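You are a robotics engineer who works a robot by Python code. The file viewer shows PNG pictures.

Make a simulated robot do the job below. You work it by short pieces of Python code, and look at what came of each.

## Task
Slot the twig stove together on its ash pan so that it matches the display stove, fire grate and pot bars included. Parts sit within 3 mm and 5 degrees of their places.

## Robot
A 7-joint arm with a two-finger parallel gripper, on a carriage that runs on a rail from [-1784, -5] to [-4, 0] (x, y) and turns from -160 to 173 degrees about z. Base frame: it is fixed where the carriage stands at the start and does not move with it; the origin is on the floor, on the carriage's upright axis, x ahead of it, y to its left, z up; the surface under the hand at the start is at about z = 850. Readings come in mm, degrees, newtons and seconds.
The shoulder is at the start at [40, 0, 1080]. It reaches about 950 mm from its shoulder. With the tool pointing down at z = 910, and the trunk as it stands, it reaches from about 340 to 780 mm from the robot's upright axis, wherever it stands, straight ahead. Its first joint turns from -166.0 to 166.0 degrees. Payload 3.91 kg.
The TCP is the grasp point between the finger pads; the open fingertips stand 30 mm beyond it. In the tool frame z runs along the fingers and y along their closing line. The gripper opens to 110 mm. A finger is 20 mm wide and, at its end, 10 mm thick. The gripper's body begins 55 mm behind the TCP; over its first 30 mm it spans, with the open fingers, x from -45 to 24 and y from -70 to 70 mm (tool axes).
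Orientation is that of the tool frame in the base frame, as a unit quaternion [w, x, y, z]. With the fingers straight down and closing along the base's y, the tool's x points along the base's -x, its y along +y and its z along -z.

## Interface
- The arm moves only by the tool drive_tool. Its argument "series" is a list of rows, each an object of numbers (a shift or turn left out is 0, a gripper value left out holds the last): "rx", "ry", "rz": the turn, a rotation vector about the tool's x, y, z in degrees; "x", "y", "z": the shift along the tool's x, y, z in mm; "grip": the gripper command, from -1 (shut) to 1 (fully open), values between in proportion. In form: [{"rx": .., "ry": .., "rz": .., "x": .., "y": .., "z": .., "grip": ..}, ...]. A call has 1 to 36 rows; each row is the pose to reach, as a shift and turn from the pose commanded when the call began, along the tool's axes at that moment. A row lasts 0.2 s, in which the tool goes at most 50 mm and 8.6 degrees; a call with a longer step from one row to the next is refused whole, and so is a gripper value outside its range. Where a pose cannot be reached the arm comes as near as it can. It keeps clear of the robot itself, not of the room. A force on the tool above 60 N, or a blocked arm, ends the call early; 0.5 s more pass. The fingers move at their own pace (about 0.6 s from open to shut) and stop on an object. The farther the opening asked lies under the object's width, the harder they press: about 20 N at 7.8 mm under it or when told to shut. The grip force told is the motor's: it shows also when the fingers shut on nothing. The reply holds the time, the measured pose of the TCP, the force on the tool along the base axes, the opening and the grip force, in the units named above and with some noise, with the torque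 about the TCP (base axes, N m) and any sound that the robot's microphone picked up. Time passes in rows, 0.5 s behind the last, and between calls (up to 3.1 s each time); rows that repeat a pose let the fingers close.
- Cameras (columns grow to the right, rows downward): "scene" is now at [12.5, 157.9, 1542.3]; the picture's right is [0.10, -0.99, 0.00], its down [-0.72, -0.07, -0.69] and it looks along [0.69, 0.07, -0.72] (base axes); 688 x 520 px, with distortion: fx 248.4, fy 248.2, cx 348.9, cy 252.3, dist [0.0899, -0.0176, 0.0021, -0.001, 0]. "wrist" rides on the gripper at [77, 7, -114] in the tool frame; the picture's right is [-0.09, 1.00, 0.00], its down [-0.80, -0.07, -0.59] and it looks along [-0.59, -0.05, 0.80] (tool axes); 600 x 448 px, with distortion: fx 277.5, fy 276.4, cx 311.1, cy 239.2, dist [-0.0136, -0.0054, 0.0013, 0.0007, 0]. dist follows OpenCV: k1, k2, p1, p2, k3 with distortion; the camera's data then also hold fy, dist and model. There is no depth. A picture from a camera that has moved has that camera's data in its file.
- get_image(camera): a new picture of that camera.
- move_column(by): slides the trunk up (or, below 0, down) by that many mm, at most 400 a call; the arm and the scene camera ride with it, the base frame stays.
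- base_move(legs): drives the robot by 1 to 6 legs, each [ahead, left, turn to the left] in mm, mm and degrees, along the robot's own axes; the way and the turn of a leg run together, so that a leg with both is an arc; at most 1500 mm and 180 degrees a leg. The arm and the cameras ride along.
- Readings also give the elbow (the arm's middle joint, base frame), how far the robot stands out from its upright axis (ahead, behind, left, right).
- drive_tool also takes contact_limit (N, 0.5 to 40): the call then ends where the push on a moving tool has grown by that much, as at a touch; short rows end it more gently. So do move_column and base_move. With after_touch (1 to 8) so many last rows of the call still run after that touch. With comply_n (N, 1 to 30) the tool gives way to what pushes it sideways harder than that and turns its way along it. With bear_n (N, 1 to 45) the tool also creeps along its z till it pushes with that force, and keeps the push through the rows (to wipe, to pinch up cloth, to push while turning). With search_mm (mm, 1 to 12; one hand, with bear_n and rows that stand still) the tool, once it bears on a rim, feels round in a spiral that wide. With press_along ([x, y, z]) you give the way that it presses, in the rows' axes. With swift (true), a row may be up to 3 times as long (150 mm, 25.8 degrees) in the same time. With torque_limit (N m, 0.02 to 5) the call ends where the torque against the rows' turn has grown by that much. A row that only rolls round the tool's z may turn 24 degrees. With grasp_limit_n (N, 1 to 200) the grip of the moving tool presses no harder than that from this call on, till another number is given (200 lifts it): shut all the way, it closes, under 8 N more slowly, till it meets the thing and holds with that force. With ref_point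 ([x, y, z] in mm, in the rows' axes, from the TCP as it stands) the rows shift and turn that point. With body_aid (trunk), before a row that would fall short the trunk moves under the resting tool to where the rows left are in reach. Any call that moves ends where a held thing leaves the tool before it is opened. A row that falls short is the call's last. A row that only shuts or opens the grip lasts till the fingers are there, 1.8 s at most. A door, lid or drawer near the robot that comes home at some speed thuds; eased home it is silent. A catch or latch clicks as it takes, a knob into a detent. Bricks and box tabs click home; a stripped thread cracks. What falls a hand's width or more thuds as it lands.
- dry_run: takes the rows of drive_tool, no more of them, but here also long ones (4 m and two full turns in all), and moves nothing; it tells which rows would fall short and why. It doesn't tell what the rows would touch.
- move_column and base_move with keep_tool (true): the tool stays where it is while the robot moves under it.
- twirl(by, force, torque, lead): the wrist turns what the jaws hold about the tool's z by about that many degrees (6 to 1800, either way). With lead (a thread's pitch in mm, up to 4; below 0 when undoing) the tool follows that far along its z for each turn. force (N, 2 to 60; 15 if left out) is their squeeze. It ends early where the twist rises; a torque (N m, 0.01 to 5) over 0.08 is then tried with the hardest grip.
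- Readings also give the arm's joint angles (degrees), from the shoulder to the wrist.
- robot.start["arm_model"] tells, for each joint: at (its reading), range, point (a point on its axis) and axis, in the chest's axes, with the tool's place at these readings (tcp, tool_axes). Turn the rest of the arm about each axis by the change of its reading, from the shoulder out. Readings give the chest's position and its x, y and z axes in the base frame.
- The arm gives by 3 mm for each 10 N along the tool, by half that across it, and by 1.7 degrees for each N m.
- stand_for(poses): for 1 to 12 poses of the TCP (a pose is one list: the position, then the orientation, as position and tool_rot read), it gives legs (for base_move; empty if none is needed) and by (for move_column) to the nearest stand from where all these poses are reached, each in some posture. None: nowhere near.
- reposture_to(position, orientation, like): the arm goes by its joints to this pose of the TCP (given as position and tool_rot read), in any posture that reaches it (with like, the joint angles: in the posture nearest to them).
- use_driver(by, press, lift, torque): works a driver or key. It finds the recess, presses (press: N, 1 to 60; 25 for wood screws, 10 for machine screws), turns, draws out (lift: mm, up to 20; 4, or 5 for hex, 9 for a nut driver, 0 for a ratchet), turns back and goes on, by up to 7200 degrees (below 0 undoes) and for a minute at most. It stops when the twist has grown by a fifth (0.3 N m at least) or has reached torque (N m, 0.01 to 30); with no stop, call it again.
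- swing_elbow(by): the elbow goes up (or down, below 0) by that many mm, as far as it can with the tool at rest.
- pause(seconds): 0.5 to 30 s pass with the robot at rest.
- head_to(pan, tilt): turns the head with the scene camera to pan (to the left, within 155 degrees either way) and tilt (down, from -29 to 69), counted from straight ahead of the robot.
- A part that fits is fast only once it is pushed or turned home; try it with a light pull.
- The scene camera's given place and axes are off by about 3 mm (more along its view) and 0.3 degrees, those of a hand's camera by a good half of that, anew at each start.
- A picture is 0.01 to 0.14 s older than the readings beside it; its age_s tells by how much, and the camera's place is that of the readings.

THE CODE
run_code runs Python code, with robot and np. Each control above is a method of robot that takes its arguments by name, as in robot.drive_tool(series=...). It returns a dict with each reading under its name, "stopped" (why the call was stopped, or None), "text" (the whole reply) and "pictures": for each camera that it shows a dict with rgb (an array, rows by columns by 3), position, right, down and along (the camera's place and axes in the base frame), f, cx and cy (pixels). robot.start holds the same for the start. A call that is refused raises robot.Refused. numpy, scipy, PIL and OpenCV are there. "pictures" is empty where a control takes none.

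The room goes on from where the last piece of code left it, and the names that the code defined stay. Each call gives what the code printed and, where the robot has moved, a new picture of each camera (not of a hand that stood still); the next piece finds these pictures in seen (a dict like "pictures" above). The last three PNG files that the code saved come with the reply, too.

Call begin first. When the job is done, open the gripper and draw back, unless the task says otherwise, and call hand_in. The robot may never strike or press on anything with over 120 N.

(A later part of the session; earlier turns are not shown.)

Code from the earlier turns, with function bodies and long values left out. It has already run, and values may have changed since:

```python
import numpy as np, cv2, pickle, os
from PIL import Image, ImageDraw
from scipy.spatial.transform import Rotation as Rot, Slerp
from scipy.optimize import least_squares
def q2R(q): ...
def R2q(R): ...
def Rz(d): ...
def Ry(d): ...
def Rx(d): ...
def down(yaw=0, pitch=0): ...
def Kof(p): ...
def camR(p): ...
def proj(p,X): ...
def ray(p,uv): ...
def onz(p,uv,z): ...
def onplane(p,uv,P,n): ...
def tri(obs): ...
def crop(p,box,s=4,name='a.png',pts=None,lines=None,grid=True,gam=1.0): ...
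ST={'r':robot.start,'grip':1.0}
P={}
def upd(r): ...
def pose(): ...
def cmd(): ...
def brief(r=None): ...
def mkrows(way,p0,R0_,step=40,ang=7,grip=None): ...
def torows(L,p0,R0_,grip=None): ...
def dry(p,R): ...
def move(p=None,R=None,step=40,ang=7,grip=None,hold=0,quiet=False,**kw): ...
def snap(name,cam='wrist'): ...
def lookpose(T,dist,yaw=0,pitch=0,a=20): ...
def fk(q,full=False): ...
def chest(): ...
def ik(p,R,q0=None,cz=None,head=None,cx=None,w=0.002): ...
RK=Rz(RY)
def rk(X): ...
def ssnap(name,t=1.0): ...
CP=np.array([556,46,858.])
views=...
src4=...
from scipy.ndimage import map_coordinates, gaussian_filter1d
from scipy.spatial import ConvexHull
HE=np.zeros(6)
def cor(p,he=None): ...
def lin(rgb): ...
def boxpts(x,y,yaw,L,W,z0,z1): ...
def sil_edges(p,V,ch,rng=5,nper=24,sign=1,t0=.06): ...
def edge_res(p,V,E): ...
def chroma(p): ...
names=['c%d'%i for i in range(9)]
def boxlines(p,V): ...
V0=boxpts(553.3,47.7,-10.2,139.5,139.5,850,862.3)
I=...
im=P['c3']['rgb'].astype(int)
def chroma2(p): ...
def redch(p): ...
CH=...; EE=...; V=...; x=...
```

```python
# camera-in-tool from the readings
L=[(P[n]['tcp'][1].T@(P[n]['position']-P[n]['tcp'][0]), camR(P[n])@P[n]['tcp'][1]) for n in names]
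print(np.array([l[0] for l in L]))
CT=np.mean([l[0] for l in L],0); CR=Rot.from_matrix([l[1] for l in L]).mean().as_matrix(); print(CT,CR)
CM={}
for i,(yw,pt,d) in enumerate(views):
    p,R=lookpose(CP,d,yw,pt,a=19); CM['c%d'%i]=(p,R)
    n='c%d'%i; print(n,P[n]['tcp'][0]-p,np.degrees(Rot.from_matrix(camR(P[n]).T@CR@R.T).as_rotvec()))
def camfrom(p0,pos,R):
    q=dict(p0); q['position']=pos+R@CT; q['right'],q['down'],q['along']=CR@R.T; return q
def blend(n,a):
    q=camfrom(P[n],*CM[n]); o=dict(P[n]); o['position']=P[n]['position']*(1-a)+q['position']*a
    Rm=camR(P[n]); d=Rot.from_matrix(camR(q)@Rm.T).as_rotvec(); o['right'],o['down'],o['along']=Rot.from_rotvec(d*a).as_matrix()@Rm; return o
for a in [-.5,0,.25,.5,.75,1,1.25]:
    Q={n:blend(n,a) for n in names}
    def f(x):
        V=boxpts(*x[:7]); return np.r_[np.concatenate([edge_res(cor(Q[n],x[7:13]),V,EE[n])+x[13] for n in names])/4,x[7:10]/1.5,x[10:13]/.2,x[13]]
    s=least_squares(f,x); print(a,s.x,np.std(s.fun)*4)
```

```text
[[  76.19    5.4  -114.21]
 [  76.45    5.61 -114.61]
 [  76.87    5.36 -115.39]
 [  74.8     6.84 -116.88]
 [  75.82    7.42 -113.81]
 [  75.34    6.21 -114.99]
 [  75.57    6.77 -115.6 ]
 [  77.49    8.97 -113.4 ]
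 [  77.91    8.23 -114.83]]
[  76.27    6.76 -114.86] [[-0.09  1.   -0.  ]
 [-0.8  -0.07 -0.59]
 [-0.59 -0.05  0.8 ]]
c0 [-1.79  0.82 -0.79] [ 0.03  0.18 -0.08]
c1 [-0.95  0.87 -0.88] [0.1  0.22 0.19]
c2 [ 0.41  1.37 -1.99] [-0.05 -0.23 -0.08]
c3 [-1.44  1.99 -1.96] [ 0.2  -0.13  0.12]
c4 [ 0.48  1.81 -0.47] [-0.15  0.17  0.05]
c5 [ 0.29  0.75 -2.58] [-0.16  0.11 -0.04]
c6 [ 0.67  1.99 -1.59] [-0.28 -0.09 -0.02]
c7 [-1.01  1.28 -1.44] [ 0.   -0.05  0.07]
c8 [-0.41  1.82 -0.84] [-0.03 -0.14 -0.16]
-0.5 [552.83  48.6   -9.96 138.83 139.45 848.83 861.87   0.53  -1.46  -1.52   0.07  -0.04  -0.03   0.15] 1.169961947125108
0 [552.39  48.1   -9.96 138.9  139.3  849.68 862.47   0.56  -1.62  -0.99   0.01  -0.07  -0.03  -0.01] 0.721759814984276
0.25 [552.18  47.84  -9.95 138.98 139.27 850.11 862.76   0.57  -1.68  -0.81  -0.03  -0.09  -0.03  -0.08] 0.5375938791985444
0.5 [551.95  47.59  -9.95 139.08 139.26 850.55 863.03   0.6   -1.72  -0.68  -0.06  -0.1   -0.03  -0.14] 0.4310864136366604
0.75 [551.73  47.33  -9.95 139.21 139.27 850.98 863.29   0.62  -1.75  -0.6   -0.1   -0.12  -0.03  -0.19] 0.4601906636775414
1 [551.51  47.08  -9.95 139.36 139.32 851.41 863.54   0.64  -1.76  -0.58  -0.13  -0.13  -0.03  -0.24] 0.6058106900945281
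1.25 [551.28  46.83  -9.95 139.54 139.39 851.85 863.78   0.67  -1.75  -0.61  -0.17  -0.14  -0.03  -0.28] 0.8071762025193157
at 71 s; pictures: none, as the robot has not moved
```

```python
def blend3(n,w):
    p=P[n]; qc=camfrom(p,*CM[n]); qt=camfrom(p,*p['tcp']); o=dict(p); Rm=camR(p)
    o['position']=p['position']+w[0]*(qc['position']-p['position'])+w[1]*(qt['position']-p['position'])
    d=w[2]*Rot.from_matrix(camR(qc)@Rm.T).as_rotvec()+w[3]*Rot.from_matrix(camR(qt)@Rm.T).as_rotvec()
    o['right'],o['down'],o['along']=Rot.from_rotvec(d).as_matrix()@Rm; return o
def f(x):
    V=boxpts(*x[:7]); return np.r_[np.concatenate([edge_res(cor(blend3(n,x[14:18]),x[7:13]),V,EE[n])+x[13] for n in names])/4,x[7:10]/1.5,x[10:13]/.2,x[13],x[14:18]*.3]
s=least_squares(f,np.r_[x,0,0,0,0]); print(s.x,np.std(s.fun)*4)
for n in names:
    p=P[n]; qc=camfrom(p,*CM[n]); qt=camfrom(p,*p['tcp'])
    print(n,'cam-cmd',p['position']-qc['position'],'tcp-cmd',qt['position']-qc['position'],'rot cam-cmd',np.degrees(Rot.from_matrix(camR(p).T@camR(qc)).as_rotvec()),'rot tcp-cmd',np.degrees(Rot.from_matrix(camR(qt).T@camR(qc)).as_rotvec()))
```

```text
[551.55  47.33  -9.95 139.26 139.35 850.65 863.04   0.63  -1.88  -0.67  -0.11  -0.09  -0.03  -0.18   0.7    0.1    0.4   -0.09] 0.38342628934903755
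c0 cam-cmd [-0.18  0.52 -1.45] tcp-cmd [-1.52  0.72 -0.8 ] rot cam-cmd [ 0.03  0.18 -0.08] rot tcp-cmd [0.05 0.13 0.  ]
c1 cam-cmd [ 0.67  0.37 -1.32] tcp-cmd [-0.44  0.64 -1.02] rot cam-cmd [0.1  0.22 0.19] rot tcp-cmd [0.14 0.26 0.08]
c2 cam-cmd [ 0.22  0.27 -1.55] tcp-cmd [-0.12  1.73 -2.15] rot cam-cmd [-0.05 -0.23 -0.08] rot tcp-cmd [-0.15 -0.24 -0.04]
c3 cam-cmd [ 0.16  1.31 -0.45] tcp-cmd [-1.76  1.57 -2.02] rot cam-cmd [ 0.2  -0.13  0.12] rot tcp-cmd [ 0.18 -0.14  0.02]
c4 cam-cmd [ 1.39  2.22 -1.24] tcp-cmd [ 0.75  1.66 -0.23] rot cam-cmd [-0.15  0.17  0.05] rot tcp-cmd [-0.01  0.17  0.12]
c5 cam-cmd [ 1.09  0.27 -1.94] tcp-cmd [ 0.41  0.94 -2.45] rot cam-cmd [-0.16  0.11 -0.04] rot tcp-cmd [-0.12  0.09 -0.02]
c6 cam-cmd [ 1.07  2.08 -1.25] tcp-cmd [ 0.63  2.68 -1.93] rot cam-cmd [-0.28 -0.09 -0.02] rot tcp-cmd [-0.31 -0.06 -0.07]
c7 cam-cmd [ 1.05  2.53 -2.7 ] tcp-cmd [-1.37  1.48 -1.48] rot cam-cmd [ 0.   -0.05  0.07] rot tcp-cmd [-0.07 -0.11  0.13]
c8 cam-cmd [ 1.38  2.97 -1.14] tcp-cmd [-0.35  1.67 -0.7 ] rot cam-cmd [-0.03 -0.14 -0.16] rot tcp-cmd [ 0.05 -0.11 -0.14]
at 71 s; pictures: none, as the robot has not moved
```

```python
off=np.mean([ (P[n]['tcp'][0]-CM[n][0]) for n in names],0); print(off)
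ST['cmd']=(ST['cmd'][0]+off,ST['cmd'][1])
CT=np.mean([CM[n][1].T@(P[n]['position']-CM[n][0]-off) for n in names],0); print(CT)
src5=r'''
def camfrom(p0,pos,R):
    q=dict(p0); q['position']=pos+R@CT; q['right'],q['down'],q['along']=CR@R.T; return q
def best(p,he=None):
    if p.get('cmd') is None: return cor(p,he)
    qc=camfrom(p,*p['cmd']); qt=camfrom(p,*p['tcp']); o=dict(p); Rm=camR(p)
    o['position']=.18*p['position']+.68*qc['position']+.14*qt['position']
    d=.45*Rot.from_matrix(camR(qc)@Rm.T).as_rotvec()
    o['right'],o['down'],o['along']=Rot.from_rotvec(d).as_matrix()@Rm; return cor(o,he)
def toolcam(p):
    return cor(camfrom(p,np.zeros(3),np.eye(3)))
LOG=[]
def ssnap(name,t=0.8):
    upd(robot.pause(seconds=t)); p=snap(name); p['cmd']=ST.get('cmd')
    if p['cmd'] is not None: LOG.append((p['cmd'],pose()))
    return best(p)
'''
open('h5.py','w').write(src5); exec(src5)
for n in names: P[n]['cmd']=(CM[n][0]+off,CM[n][1])
def f(x):
    V=boxpts(*x[:7]); return np.r_[np.concatenate([edge_res(best(P[n],x[7:13]),V,EE[n])+x[13] for n in names])/4,x[7:10]/1.5,x[10:13]/.2,x[13]]
s=least_squares(f,x); x=s.x; print(x,np.std(s.fun)*4)
HE[:]=x[7:13]; PAN=x[:7].copy()
tc=toolcam(P['c3']); print(tc['position'])
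fl=[]
for sg in (1,-1):
    V=np.array([[a*10,sg*b,z] for z in (0,30) for a,b in [(-1,55),(1,55),(1,65),(-1,65)]]); fl+=boxlines(tc,V)
crop(P['c3'],(150,160,470,290),4,'a.png',lines=fl,gam=.7)
def panpt(a,b,z): return np.array([PAN[0],PAN[1],0])+Rz(PAN[2])@np.array([a,b,z])
def rect(p,O,U,V,ur,vr,s=6,gam=.5):
    us=np.arange(ur[0],ur[1],1/s); vs=np.arange(vr[0],vr[1],1/s); uu,vv=np.meshgrid(us,vs)
    X=np.array(O)+uu.reshape(-1,1)*np.array(U)+vv.reshape(-1,1)*np.array(V); uv=proj(p,X).astype(np.float32)
    a=cv2.remap(p['rgb'],uv[:,0].reshape(uu.shape),uv[:,1].reshape(uu.shape),cv2.INTER_CUBIC)
    I=Image.fromarray((255*(a/255.)**gam).astype(np.uint8)); D=ImageDraw.Draw(I)
    for u in range(int(np.ceil(ur[0]/10))*10,int(ur[1]),10):
        D.text(((u-ur[0])*s+2,0),str(u),fill=(255,255,0))
        for v in range(int(np.ceil(vr[0]/10))*10,int(vr[1]),10):
            a_,b_=(u-ur[0])*s,(v-vr[0])*s; D.point([(a_,b_),(a_+1,b_),(a_-1,b_),(a_,b_+1),(a_,b_-1)],fill=(0,255,255))
    for v in range(int(np.ceil(vr[0]/10))*10,int(vr[1]),10): D.text((0,(v-vr[0])*s-5),str(v),fill=(255,255,0))
    return np.array(I)
RP=Rz(PAN[2])
Image.fromarray(np.vstack([rect(best(P[n]),panpt(0,0,872),RP[:,1],RP[:,0],(-75,75),(-55,55),5) for n in ['c3','c4']])).save('b.png')
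```

```text
[-0.42  1.41 -1.39]
[  76.38    6.94 -114.78]
[551.24  48.34  -9.95 139.19 139.28 849.69 862.15   0.5   -1.78  -0.63  -0.1   -0.09  -0.03  -0.18] 0.38094892655077167
[  78.14    7.6  -114.23]
at 71 s; pictures: a.png, b.png
```

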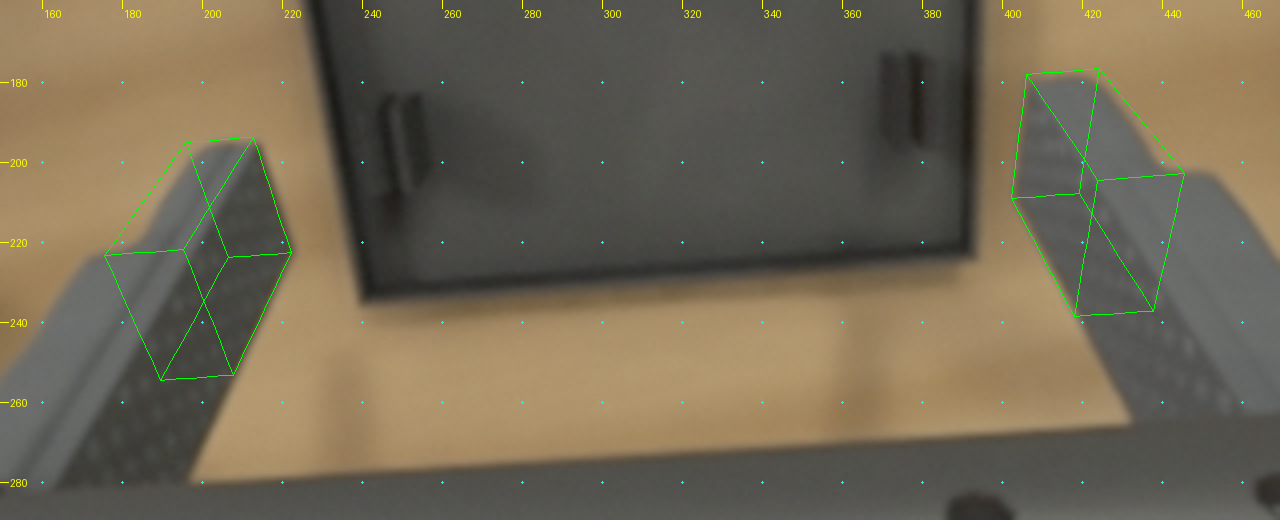

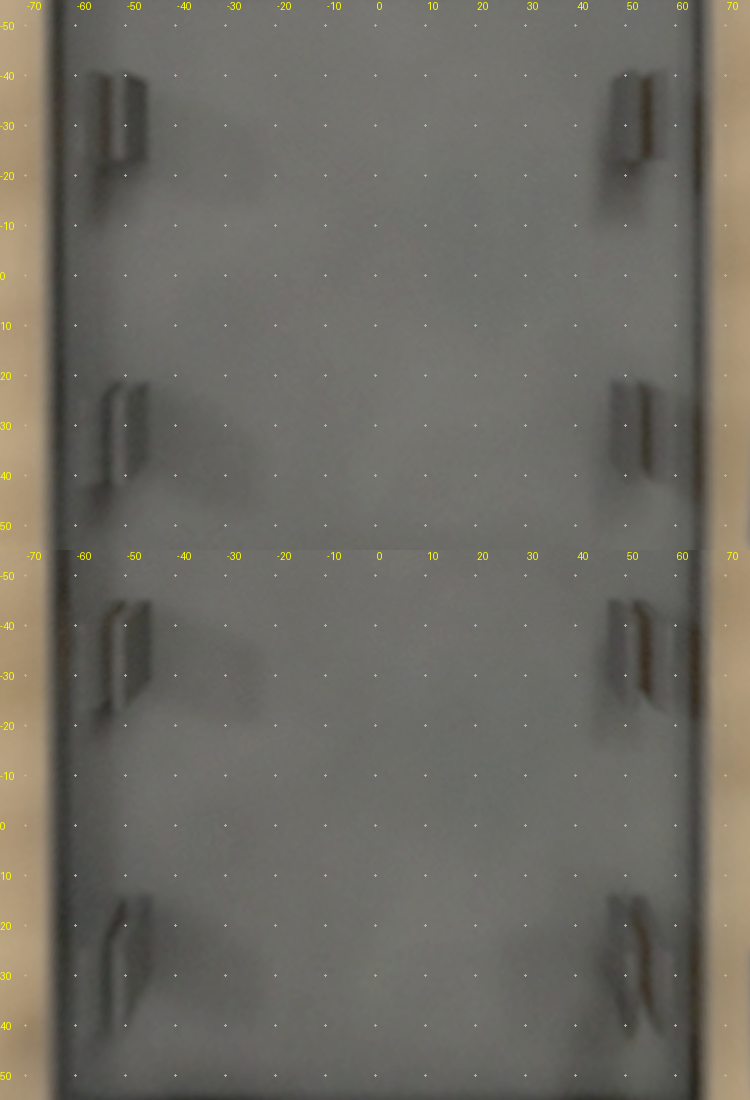

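```python
move([560,120,1070],down(-40,0),quiet=True)
move([500,280,1070],down(0,-30),quiet=True)
vs={'b1':([540,286,870],250,-2,-30),'b2':([540,286,870],230,-2,5),'e1':([672,280,925],250,-2,-38),'e2':([672,448,925],260,-2,-38),'g1':([535,500,860],250,10,-5),'g2':([535,500,860],250,50,-20)}
for n,(T,d,yw,pt) in vs.items():
    p,R=lookpose(T,d,yw,pt,a=20); t=dry(p,R); print(n,p,p+30*R[:,2],t[:70])
```

```text
b1 [472.32 288.86 970.4 ] [487.31 288.34 944.42] every row is in reach
b2 [547.26 285.64 971.79] [544.65 285.73 941.9 ] every row is in reach
e1 [ 591.01  283.33 1014.99] [609.47 282.68 991.35] every row is in reach
e2 [ 582.55  451.92 1020.29] [601.01 451.28 996.65] every row is in reach
g1 [516.24 497.2  979.62] [518.81 497.65 949.73] every row is in reach
g2 [502.94 462.57 970.64] [509.54 470.43 942.44] every row is in reach
at 76 s; pictures: scene, wrist
```

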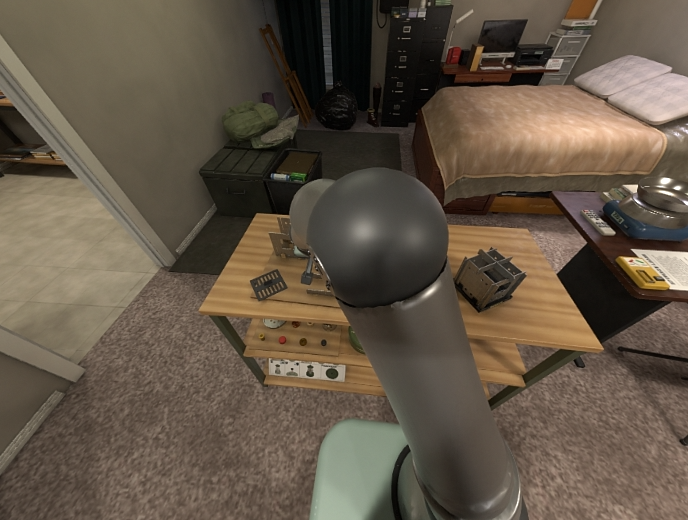

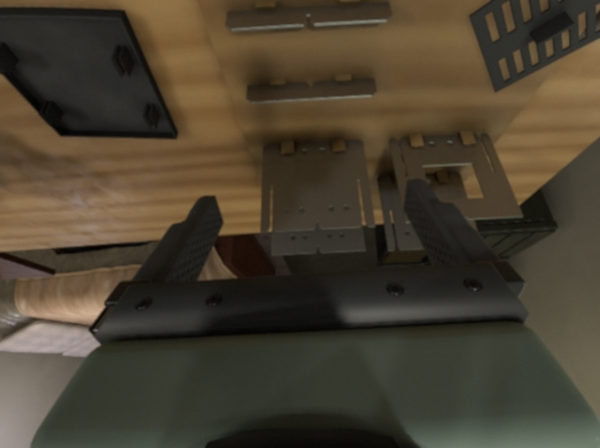

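```python
for n,(T,d,yw,pt) in vs.items():
    p,R=lookpose(T,d,yw,pt,a=20); move(p,R,quiet=True); ssnap(n)
    if n=='b2': move([540,285,1020],R,quiet=True)
    if n=='e2': move([520,480,1020],R,quiet=True)
brief()
def two(ns,box,s,fn,gam=.7):
    Image.fromarray(np.vstack([np.array(crop(P[n],box,s,None,gam=gam)) for n in ns])).save(fn)
two(['b1','b2'],(190,80,430,220),5,'a.png')
two(['e1','e2'],(190,70,450,270),3.6,'b.png')
two(['g1','g2'],(190,50,450,250),3.6,'c.png')
```

```text
t 92.3 pos [502.8 462.1 971.2] rpy [ -0.2  -20.    50.15] F [0.3, -0.5, 0.0] T [-0.03, 0.0, -0.02] w 110.0 gf 0.1 stop None
   > mean force: [0.41, 0.03, 0.07]
at 92 s; pictures: scene, wrist, a.png, b.png, c.png
```

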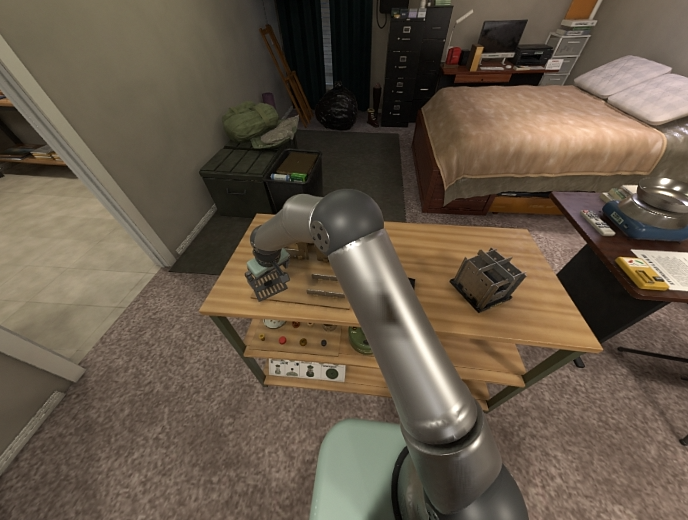

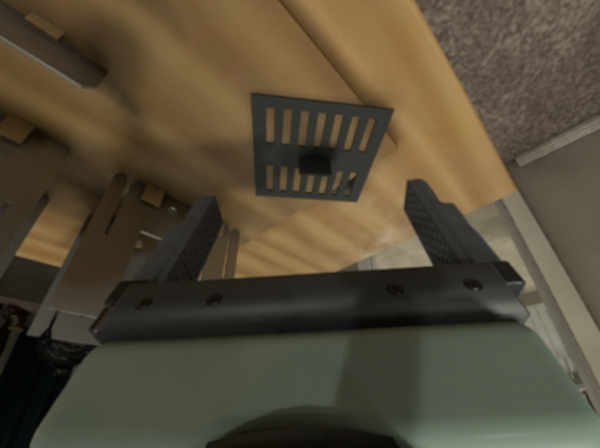

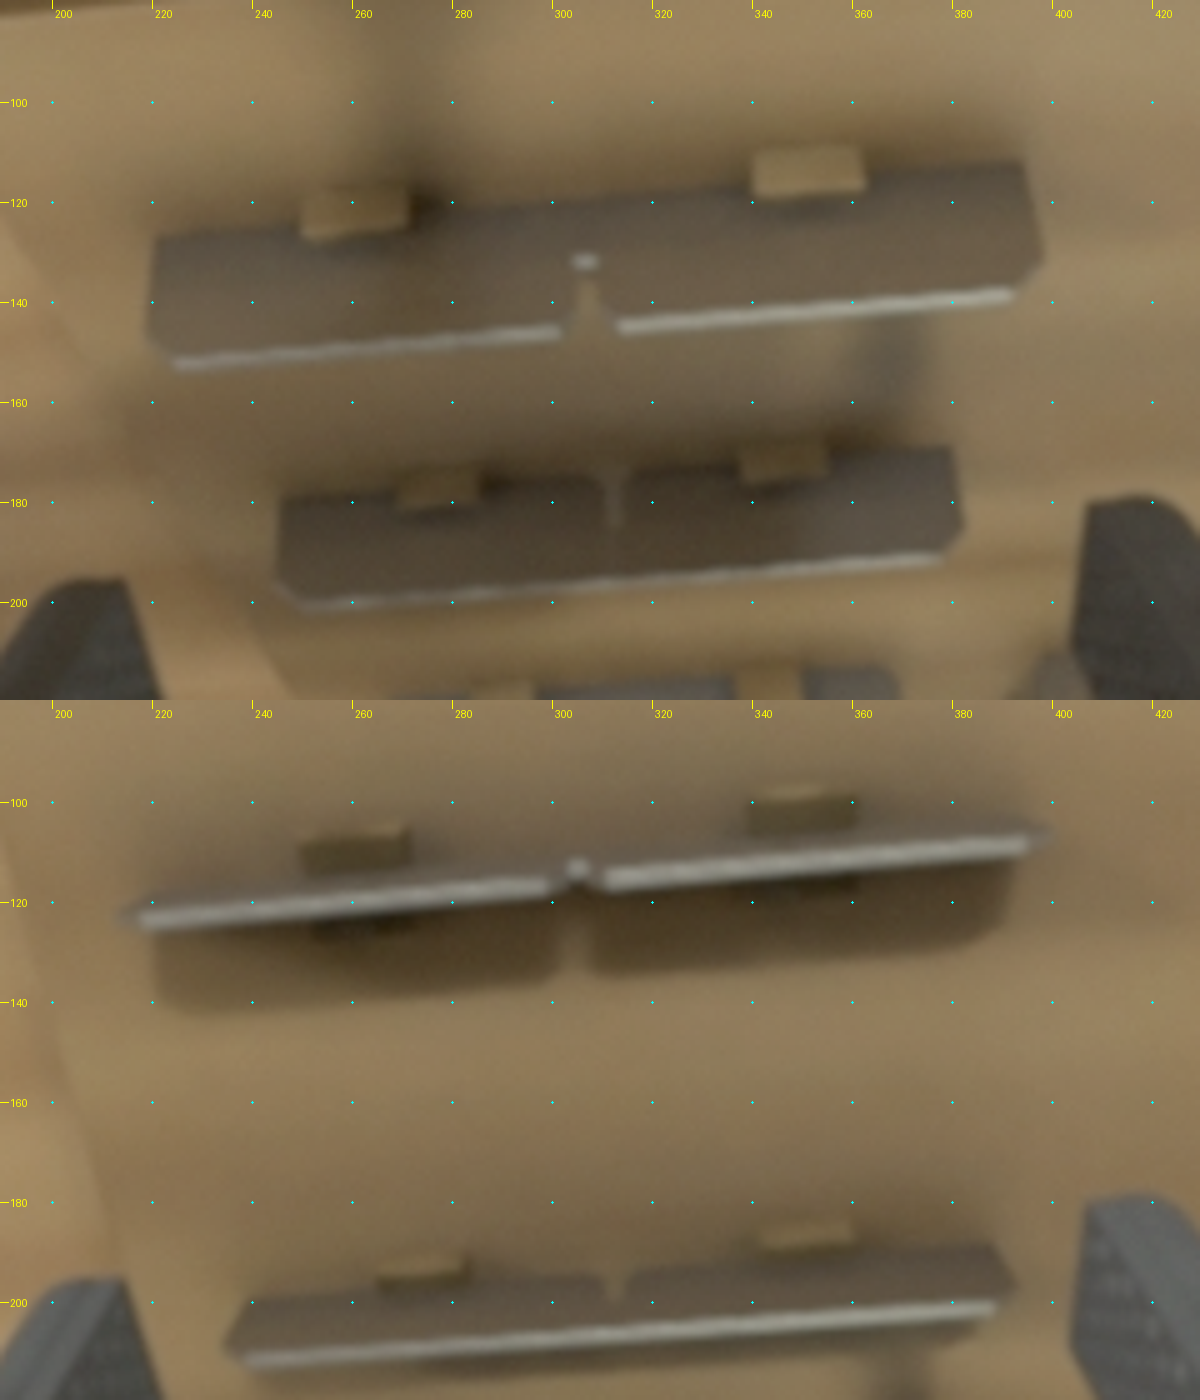

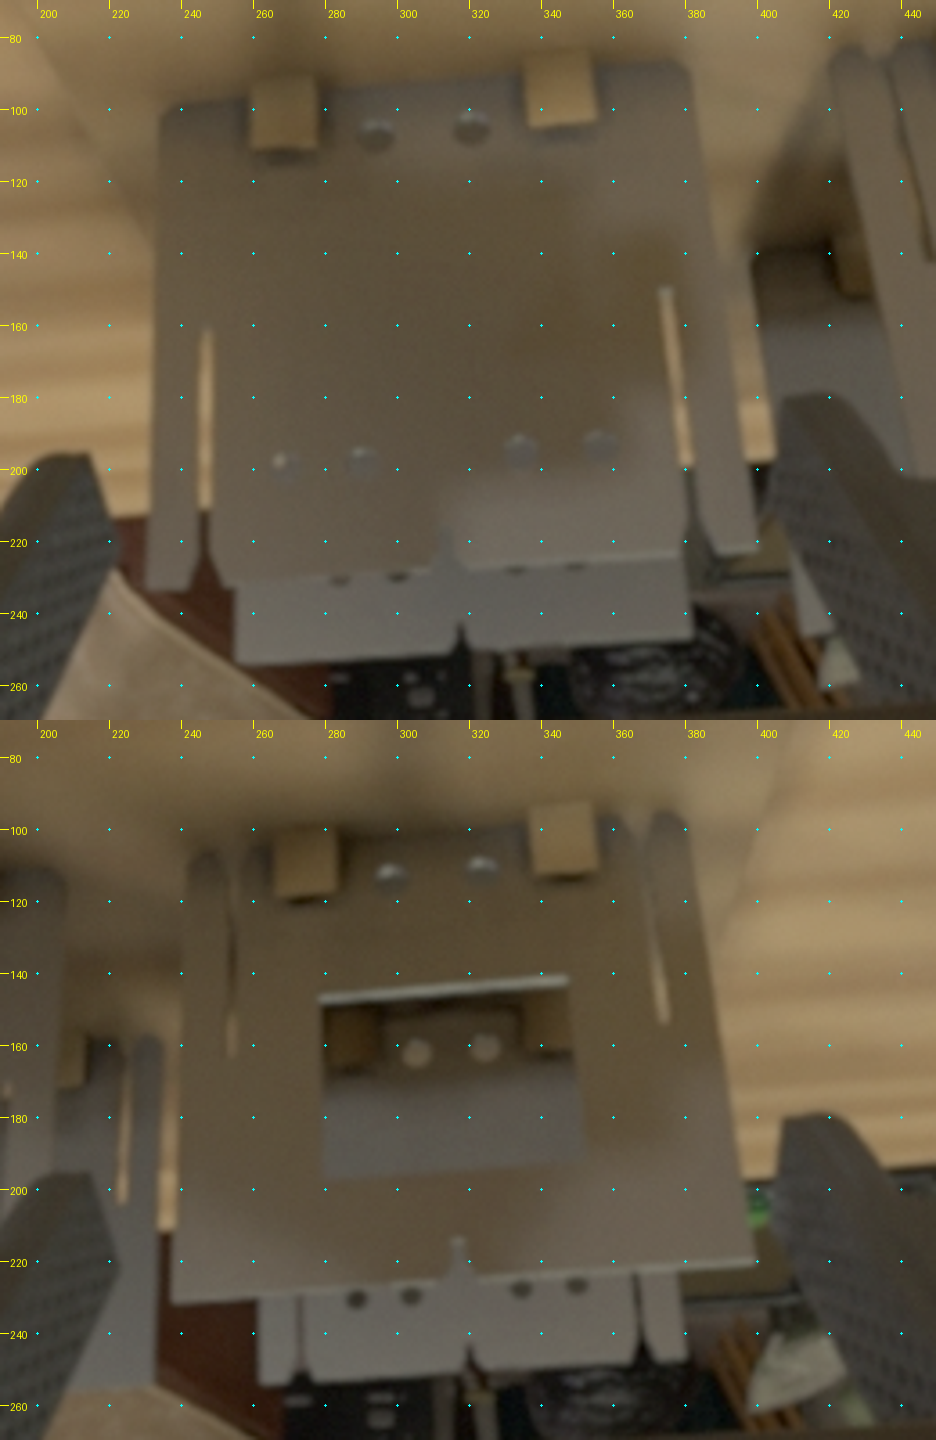

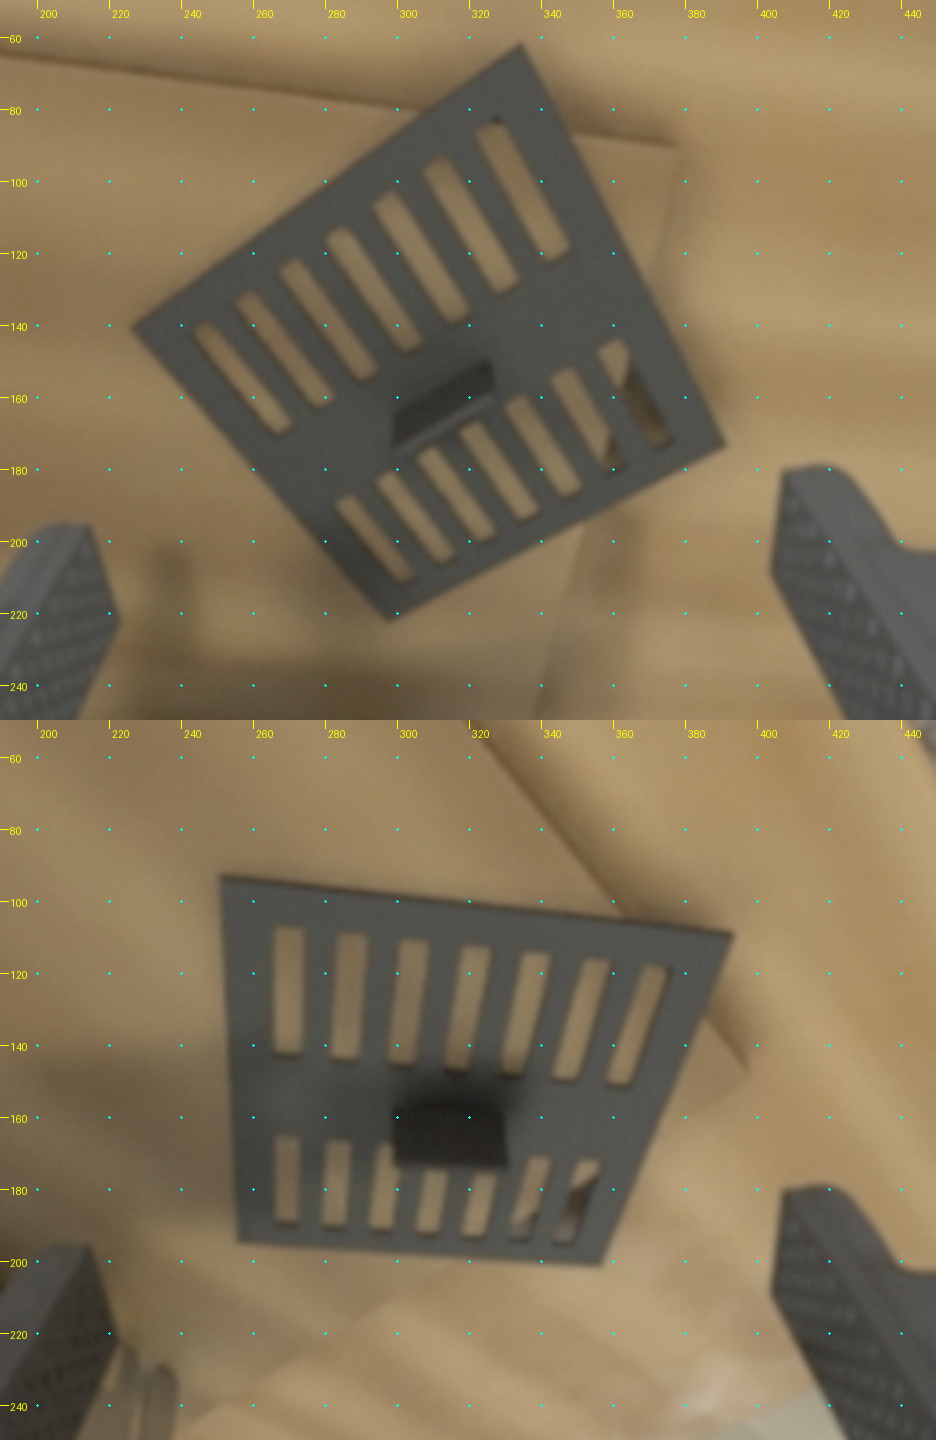

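```python
Bq={n:best(P[n]) for n in P if n[0]!='s'}
def T2(name,*obs):
    X,e=tri([(Bq[a],b) for a,b in obs]); print(name,X,'rk',rk(X),e); return X
bA=[T2('barA l',('b1',(224.3,152.3)),('b2',(217.5,123.5))),T2('barA r',('b1',(392.2,138.5)),('b2',(395,108.5)))]
T2('barA slot',('b1',(306.6,131.7)),('b2',(305.2,113.2)))
bB=[T2('barB l',('b1',(249.5,201)),('b2',(238.5,211.5))),T2('barB r',('b1',(378,191.3)),('b2',(388.5,201)))]
G=[T2('g',('g1',(226,140.5)),('g2',(250.3,93.5))),T2('g',('g1',(334.5,61)),('g2',(393.8,109.5))),T2('g',('g1',(391.5,173)),('g2',(356.5,201.5))),T2('g',('g1',(297.5,222.7)),('g2',(255.5,195)))]
print([np.linalg.norm(G[i]-G[i-1]) for i in range(4)],np.mean(G,0))
T2('tab l',('g1',(298.5,175.5)),('g2',(298.5,174.5)));T2('tab r',('g1',(327.5,158.7)),('g2',(331,175)))
T2('s1 slotend r',('e1',(374.5,150.3)),('r4',(365,125.3)),('r3',(225.5,152)))
T2('s1 tl',('e1',(230,233.7)),('r4',(222.5,170.7)))
T2('s1 tr',('e1',(400.3,222.7)),('r4',(394.5,163.3)),('r3',(229.5,195)))
T2('door tl',('e2',(237,231.5)),('r4',(439,154.7)),('r3',(266.7,187.7)))
T2('door tr',('e2',(399.5,220.5)),('r2',(370,252)))
T2('back tl',('e1',(255,254)),('r4',(243.5,238)))
T2('back tr',('e1',(382,246.7)),('r4',(379.5,233.3)),('e2',(233,254.5)))
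T2('s2 tl',('e2',(261.5,254.5)),('r3',(280.3,249)),('r4',(412.5,236.3)))
T2('s2 tr',('e2',(380,247.5)),('r3',(403.5,246)))
Image.fromarray(rect(Bq['e1'],RK@np.array([657.5,306,856]),RK[:,1],[0,0,1],(-75,75),(-5,138),7,.6)).save('a.png')
Image.fromarray(rect(Bq['e2'],RK@np.array([652,475,856]),RK[:,1],[0,0,1],(-75,75),(-5,138),7,.6)).save('b.png')
```

```text
barA l [502.38 225.52 885.55] rk [492.71 245.93 885.55] [0.12, 0.13]
barA r [507.9  348.44 885.64] rk [493.19 368.97 885.64] [0.33, 0.36]
barA slot [505.   287.01 872.48] rk [492.81 307.47 872.48] [0.24, 0.25]
barB l [570.56 222.95 886.11] rk [560.94 246.15 886.11] [0.06, 0.08]
barB r [576.12 345.39 885.97] rk [561.47 368.72 885.97] [0.43, 0.51]
g [524.17 428.62 858.66] rk [506.16 449.75 858.66] [0.19, 0.23]
g [459.78 510.74 860.01] rk [438.45 529.16 860.01] [0.48, 0.43]
g [542.31 574.79 858.81] rk [518.28 596.54 858.81] [0.41, 0.35]
g [606.8  492.8  858.43] rk [586.08 517.26 858.43] [0.27, 0.28]
[np.float64(104.62466315531496), np.float64(104.37015823624611), np.float64(104.4721433266326), np.float64(104.32056211811211)] [533.27 501.74 858.98]
tab l [540.47 490.52 881.13] rk [519.91 512.27 881.13] [0.53, 0.53]
tab r [524.95 512.95 877.64] rk [503.48 534.04 877.64] [0.07, 0.07]
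s1 slotend r [669.86 334.62 923.27] rk [655.58 361.8  923.27] [0.43, 0.16, 0.27]
s1 tl [666.84 212.11 987.73] rk [657.59 239.27 987.73] [0.48, 0.5]
s1 tr [672.52 348.   987.88] rk [657.68 375.28 987.88] [0.83, 0.44, 1.01]
door tl [668.16 381.82 987.61] rk [651.94 408.9  987.61] [1.04, 1.01, 1.05]
door tr [667.54 516.31 990.81] rk [645.81 543.25 990.81] [0.47, 0.32]
back tl [744.46 209.04 987.28] rk [735.26 239.39 987.28] [0.12, 0.14]
back tr [753.04 344.96 986.99] rk [738.26 375.55 986.99] [0.75, 1.48, 0.98]
s2 tl [757.81 378.06 987.28] rk [741.67 408.81 987.28] [1.15, 1.79, 1.22]
s2 tr [761.43 513.41 989.76] rk [739.74 544.2  989.76] [0.49, 0.52]
at 92 s; pictures: a.png, b.png
```

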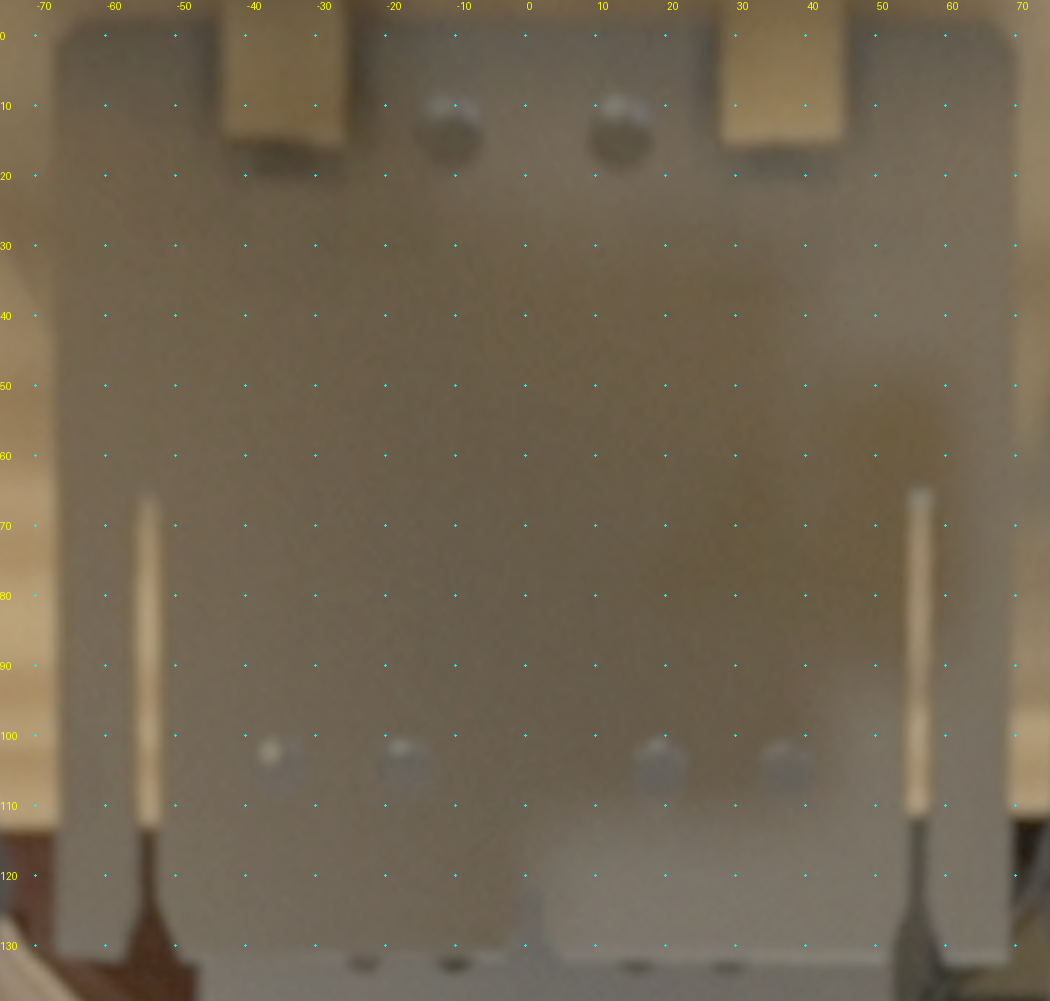

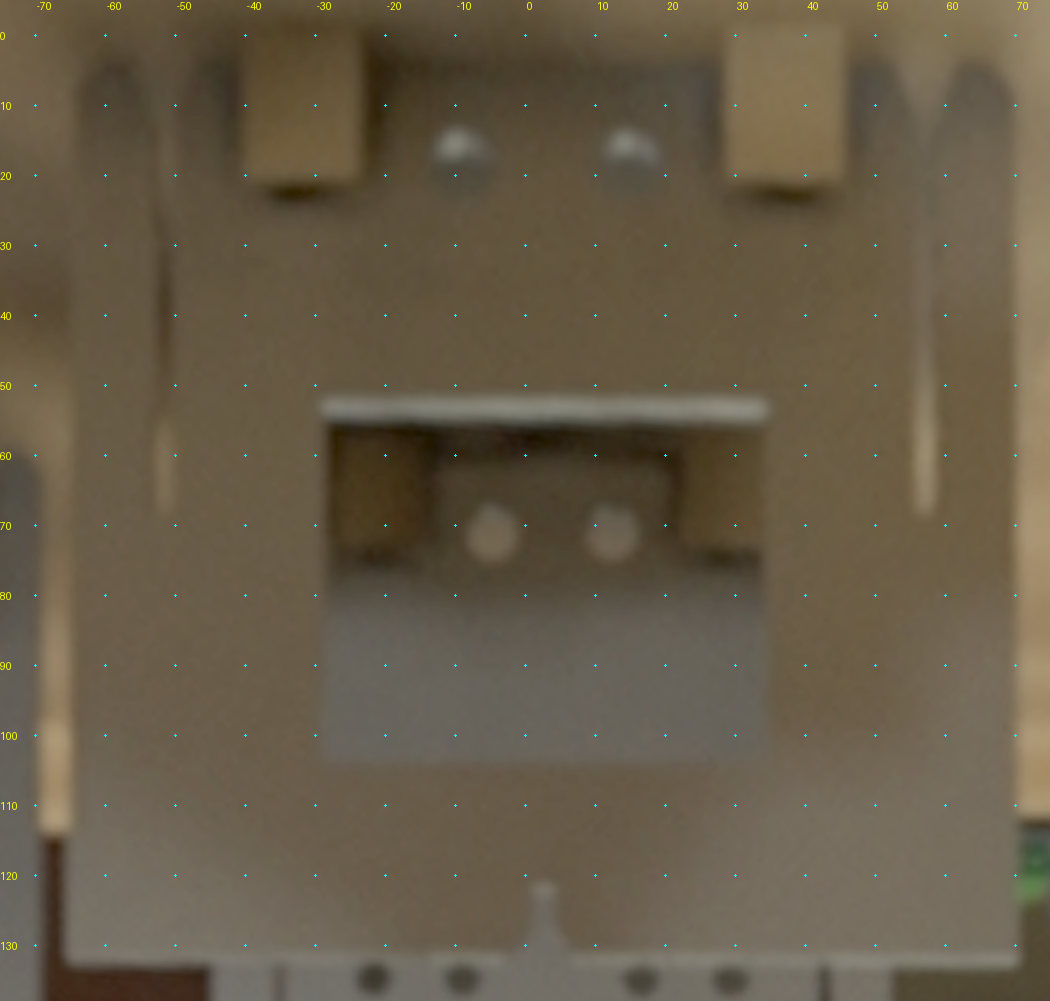

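```python
RY=-2.5; RK=Rz(RY)
def g_of(w): return w/55.-1
def rkp(a,b,z): return RK@np.array([a,b,z],float)
print(rk([666.84,212.11,987.73]),rk([672.52,348,987.88]),rk([669.86,334.62,923.27]))
print('cmd-reading',np.mean([b[0]-a[0] for a,b in LOG],0))
move([500,440,1060],down(20,-10),quiet=True)
move([600,300,1070],down(-60,0),quiet=True)
Rg=down(-92.5,0)
move(rkp(655.5,308.8,1040),Rg,grip=g_of(36))
q=ssnap('k1')
V=np.array([rkp(a,b,z) for z in (856.5,987.5) for a,b in [(654,241.3),(657,241.3),(657,376.3),(654,376.3)]])
crop(q,(200,20,420,290),4,'a.png',lines=boxlines(q,V)[4:8],gam=.7)
```

```text
[656.95 241.   987.73] [656.7  377.   987.88] [654.63 363.52 923.27]
cmd-reading [ 0.7  -0.44 -0.4 ]
t 98.2 pos [ 668.9  278.7 1040.2] rpy [ -0.24   0.08 -92.43] F [-0.2, 0.2, -0.6] T [0.02, -0.02, 0.01] w 36.4 gf 0.0 stop None
at 99 s; pictures: scene, wrist, a.png
```

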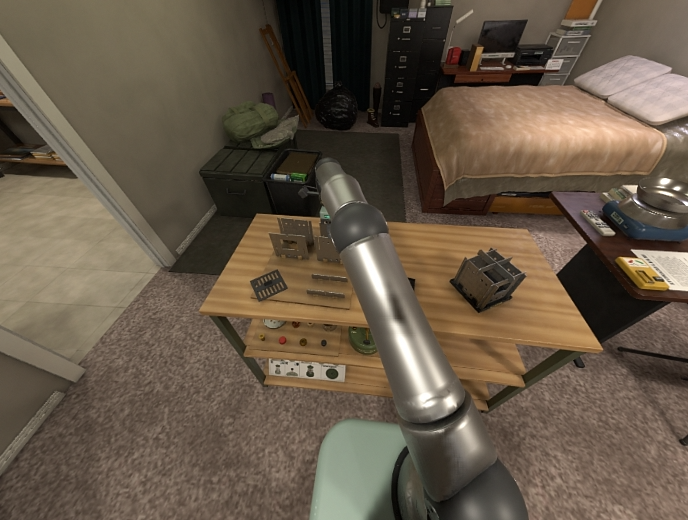

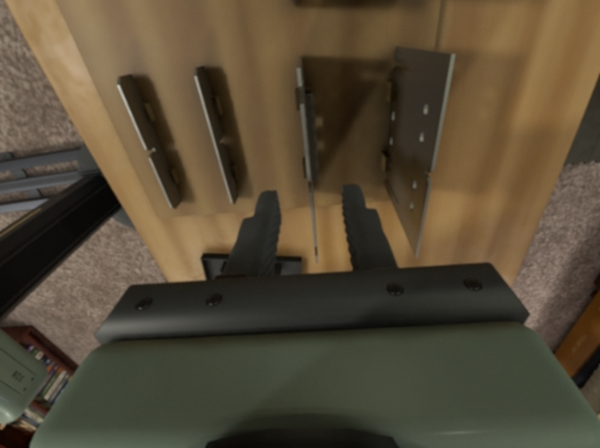

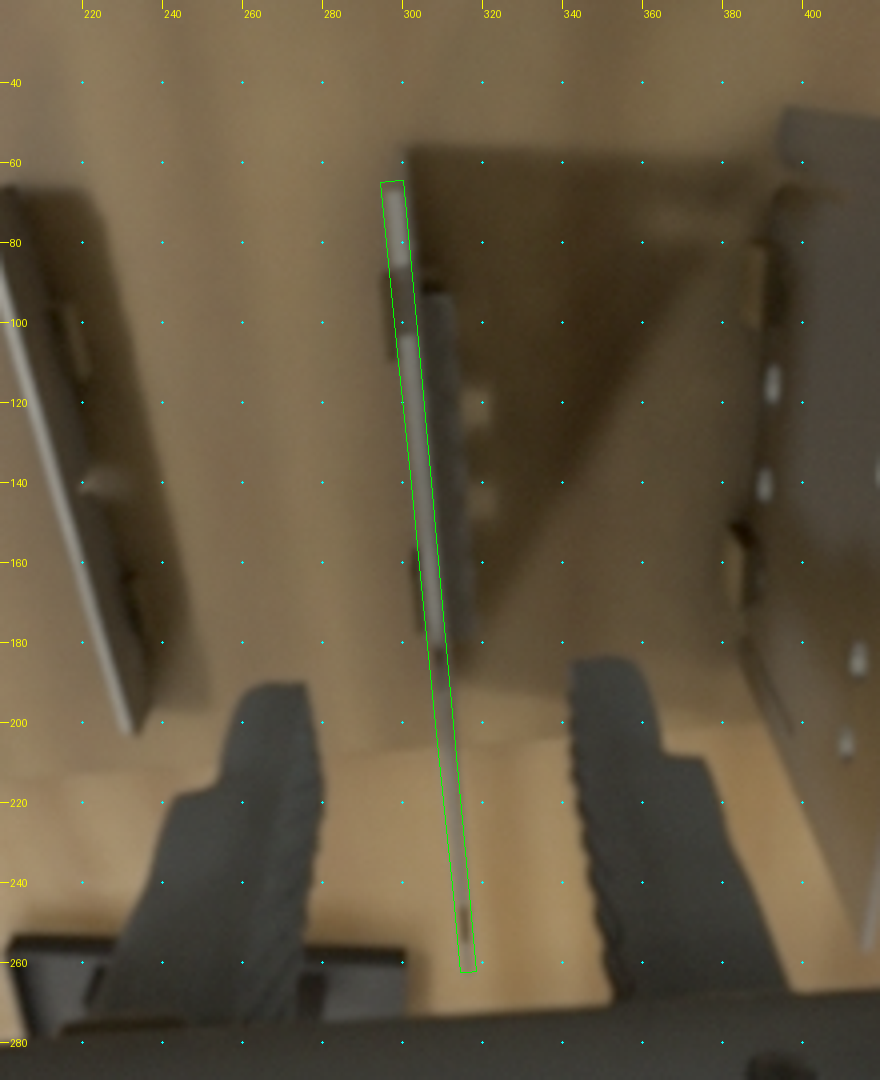

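```python
def force(t=0.8):
    r=upd(robot.pause(seconds=t)); return np.array(r['mean force'])
def grip(w,n=4,**kw):
    return move(grip=(-1 if w<=0 else g_of(w)),hold=n,**kw)
move(rkp(655.3,308.3,982),Rg,step=15)
F0=force(); print('F0',F0)
grip(12); grip(0)
print(force()-F0)
for dz in (3,8,16,30):
    move(rkp(655.3,308.3,982+dz),Rg,step=4,quiet=True); print(dz,force()-F0,ST['r']['torque'],ST['r']['gripper_width'],ST['r']['grip_force'])
q=ssnap('k2')
crop(q,(200,0,420,290),4,'a.png',gam=.7)
```

```text
t 100.2 pos [669.8 279.3 982.1] rpy [ -0.17   0.16 -92.11] F [0.4, -1.4, -0.5] T [-0.02, 0.01, 0.03] w 36.4 gf 0.1 stop None
F0 [-0.06  0.02 -0.02]
t 102.3 pos [669.8 279.3 982.1] rpy [ -0.17   0.16 -92.11] F [0.3, 0.4, 0.0] T [0.01, 0.0, 0.02] w 12.4 gf 0.0 stop None
   > mean force: [0.01, 0.15, 0.31]
t 103.7 pos [666.1 279.5 981.7] rpy [ -0.73   0.07 -92.27] F [-2.3, 0.5, 0.9] T [0.01, 0.33, -0.04] w 2.1 gf 20.1 stop None
   > mean force: [-2.8, 0.06, 0.63]
[-3.5   0.24  1.08]
3 [-2.91 -0.16 -3.07] [0.04, 0.31, -0.06] 2.1 19.7
8 [-3.29 -0.29 -3.31] [0.03, 0.33, -0.02] 2.1 20.0
16 [-2.36  0.51 -2.87] [0.1, 0.32, -0.06] 2.1 19.9
30 [-0.17 -0.23 -2.84] [-0.03, 0.0, 0.03] 2.1 20.3
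at 112 s; pictures: scene, wrist, a.png
```

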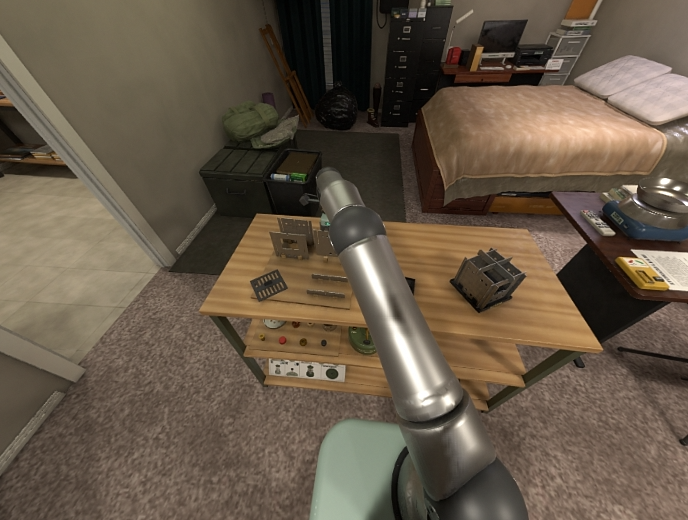

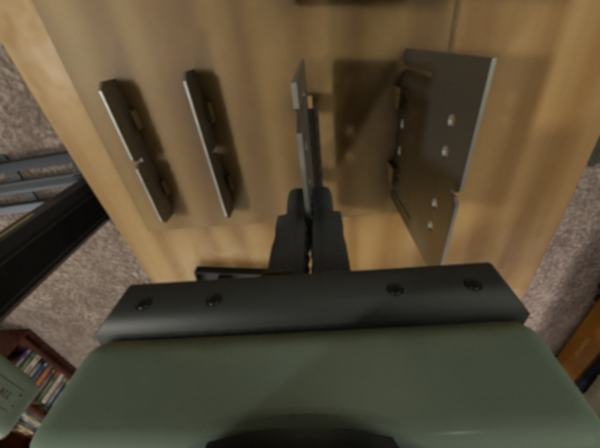

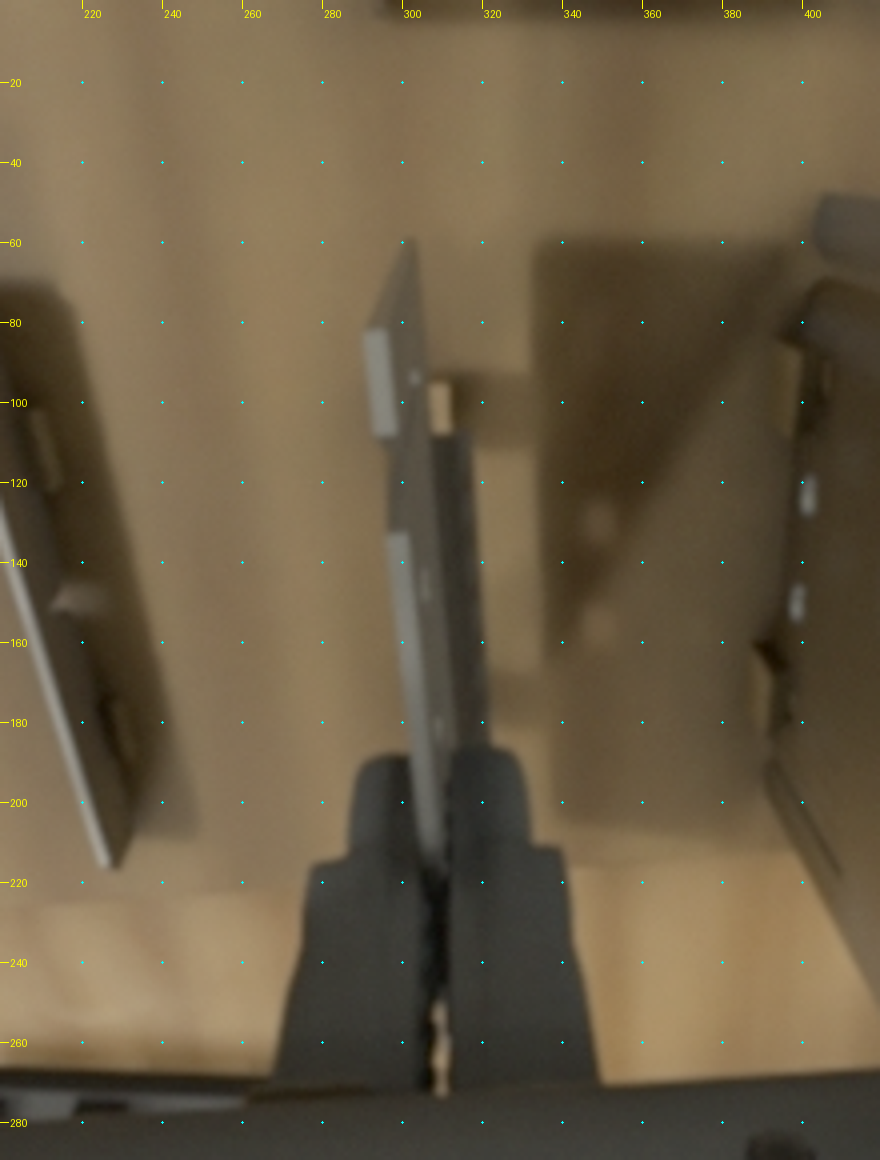

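```python
tc=toolcam(P['k2'])
for n,uv in dict(top=(293.5,81.5),m1=(295.7,108.5),m2=(298.8,132.5),bot=(302.0,58.5),slotend=(303.2,93.7),topmid=(307.3,212)).items():
    print(n,'y=0:',onplane(tc,uv,[0,0,0],[0,1,0])[0],'z=-5.5:',onplane(tc,uv,[0,0,-5.5],[0,0,1])[0],'z=122:',onplane(tc,uv,[0,0,122],[0,0,1])[0],'z=59:',onplane(tc,uv,[0,0,59],[0,0,1])[0])
p0,_=cmd(); move([p0[0],p0[1],1150],Rg,step=25,quiet=True)
Rp=down(PAN[2],0)
move(panpt(0,-54.5,1150),Rp,step=25,ang=5)
move(panpt(0,-54.5,1030),Rp,step=25)
q=ssnap('k3')
V=boxpts(*PAN)
gl=[proj(q,np.linspace(panpt(-66,s*54.5,872),panpt(66,s*54.5,872),8)) for s in (-1,1)]
crop(q,(200,0,520,290),4,'a.png',lines=boxlines(q,V)[4:8]+gl[1:],gam=.6)
```

```text
top y=0: [65.29  0.    5.  ] z=-5.5: [66.42  0.67 -5.5 ] z=122: [ 52.68  -7.46 122.  ] z=59: [59.47 -3.44 59.  ]
m1 y=0: [56.6   0.    0.56] z=-5.5: [57.73  0.4  -5.5 ] z=122: [ 33.81  -8.04 122.  ] z=59: [45.63 -3.87 59.  ]
m2 y=0: [46.85  0.    3.31] z=-5.5: [49.2   0.57 -5.5 ] z=122: [ 15.26  -7.67 122.  ] z=59: [32.03 -3.6  59.  ]
bot y=0: [ 66.08   0.   135.49] z=-5.5: [72.89  4.29 -5.5 ] z=122: [ 66.73   0.41 122.  ] z=59: [69.77  2.33 59.  ]
slotend y=0: [48.07  0.   92.59] z=-5.5: [62.33  3.6  -5.5 ] z=122: [ 43.79  -1.08 122.  ] z=59: [52.95  1.23 59.  ]
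topmid y=0: [9.78 0.   1.52] z=-5.5: [13.93  0.46 -5.5 ] z=122: [-61.36  -7.91 122.  ] z=59: [-24.16  -3.77  59.  ]
t 117.1 pos [ 544.2   -5.9 1149.8] rpy [-0.11 -0.01 -9.98] F [-0.5, 0.1, -2.7] T [-0.02, 0.02, 0.0] w 2.1 gf 20.0 stop None
t 118.5 pos [ 541.8   -5.  1029.3] rpy [  0.     0.   -10.21] F [-0.3, 0.5, -3.2] T [-0.01, 0.0, -0.01] w 2.1 gf 20.2 stop None
at 119 s; pictures: scene, wrist, a.png
```

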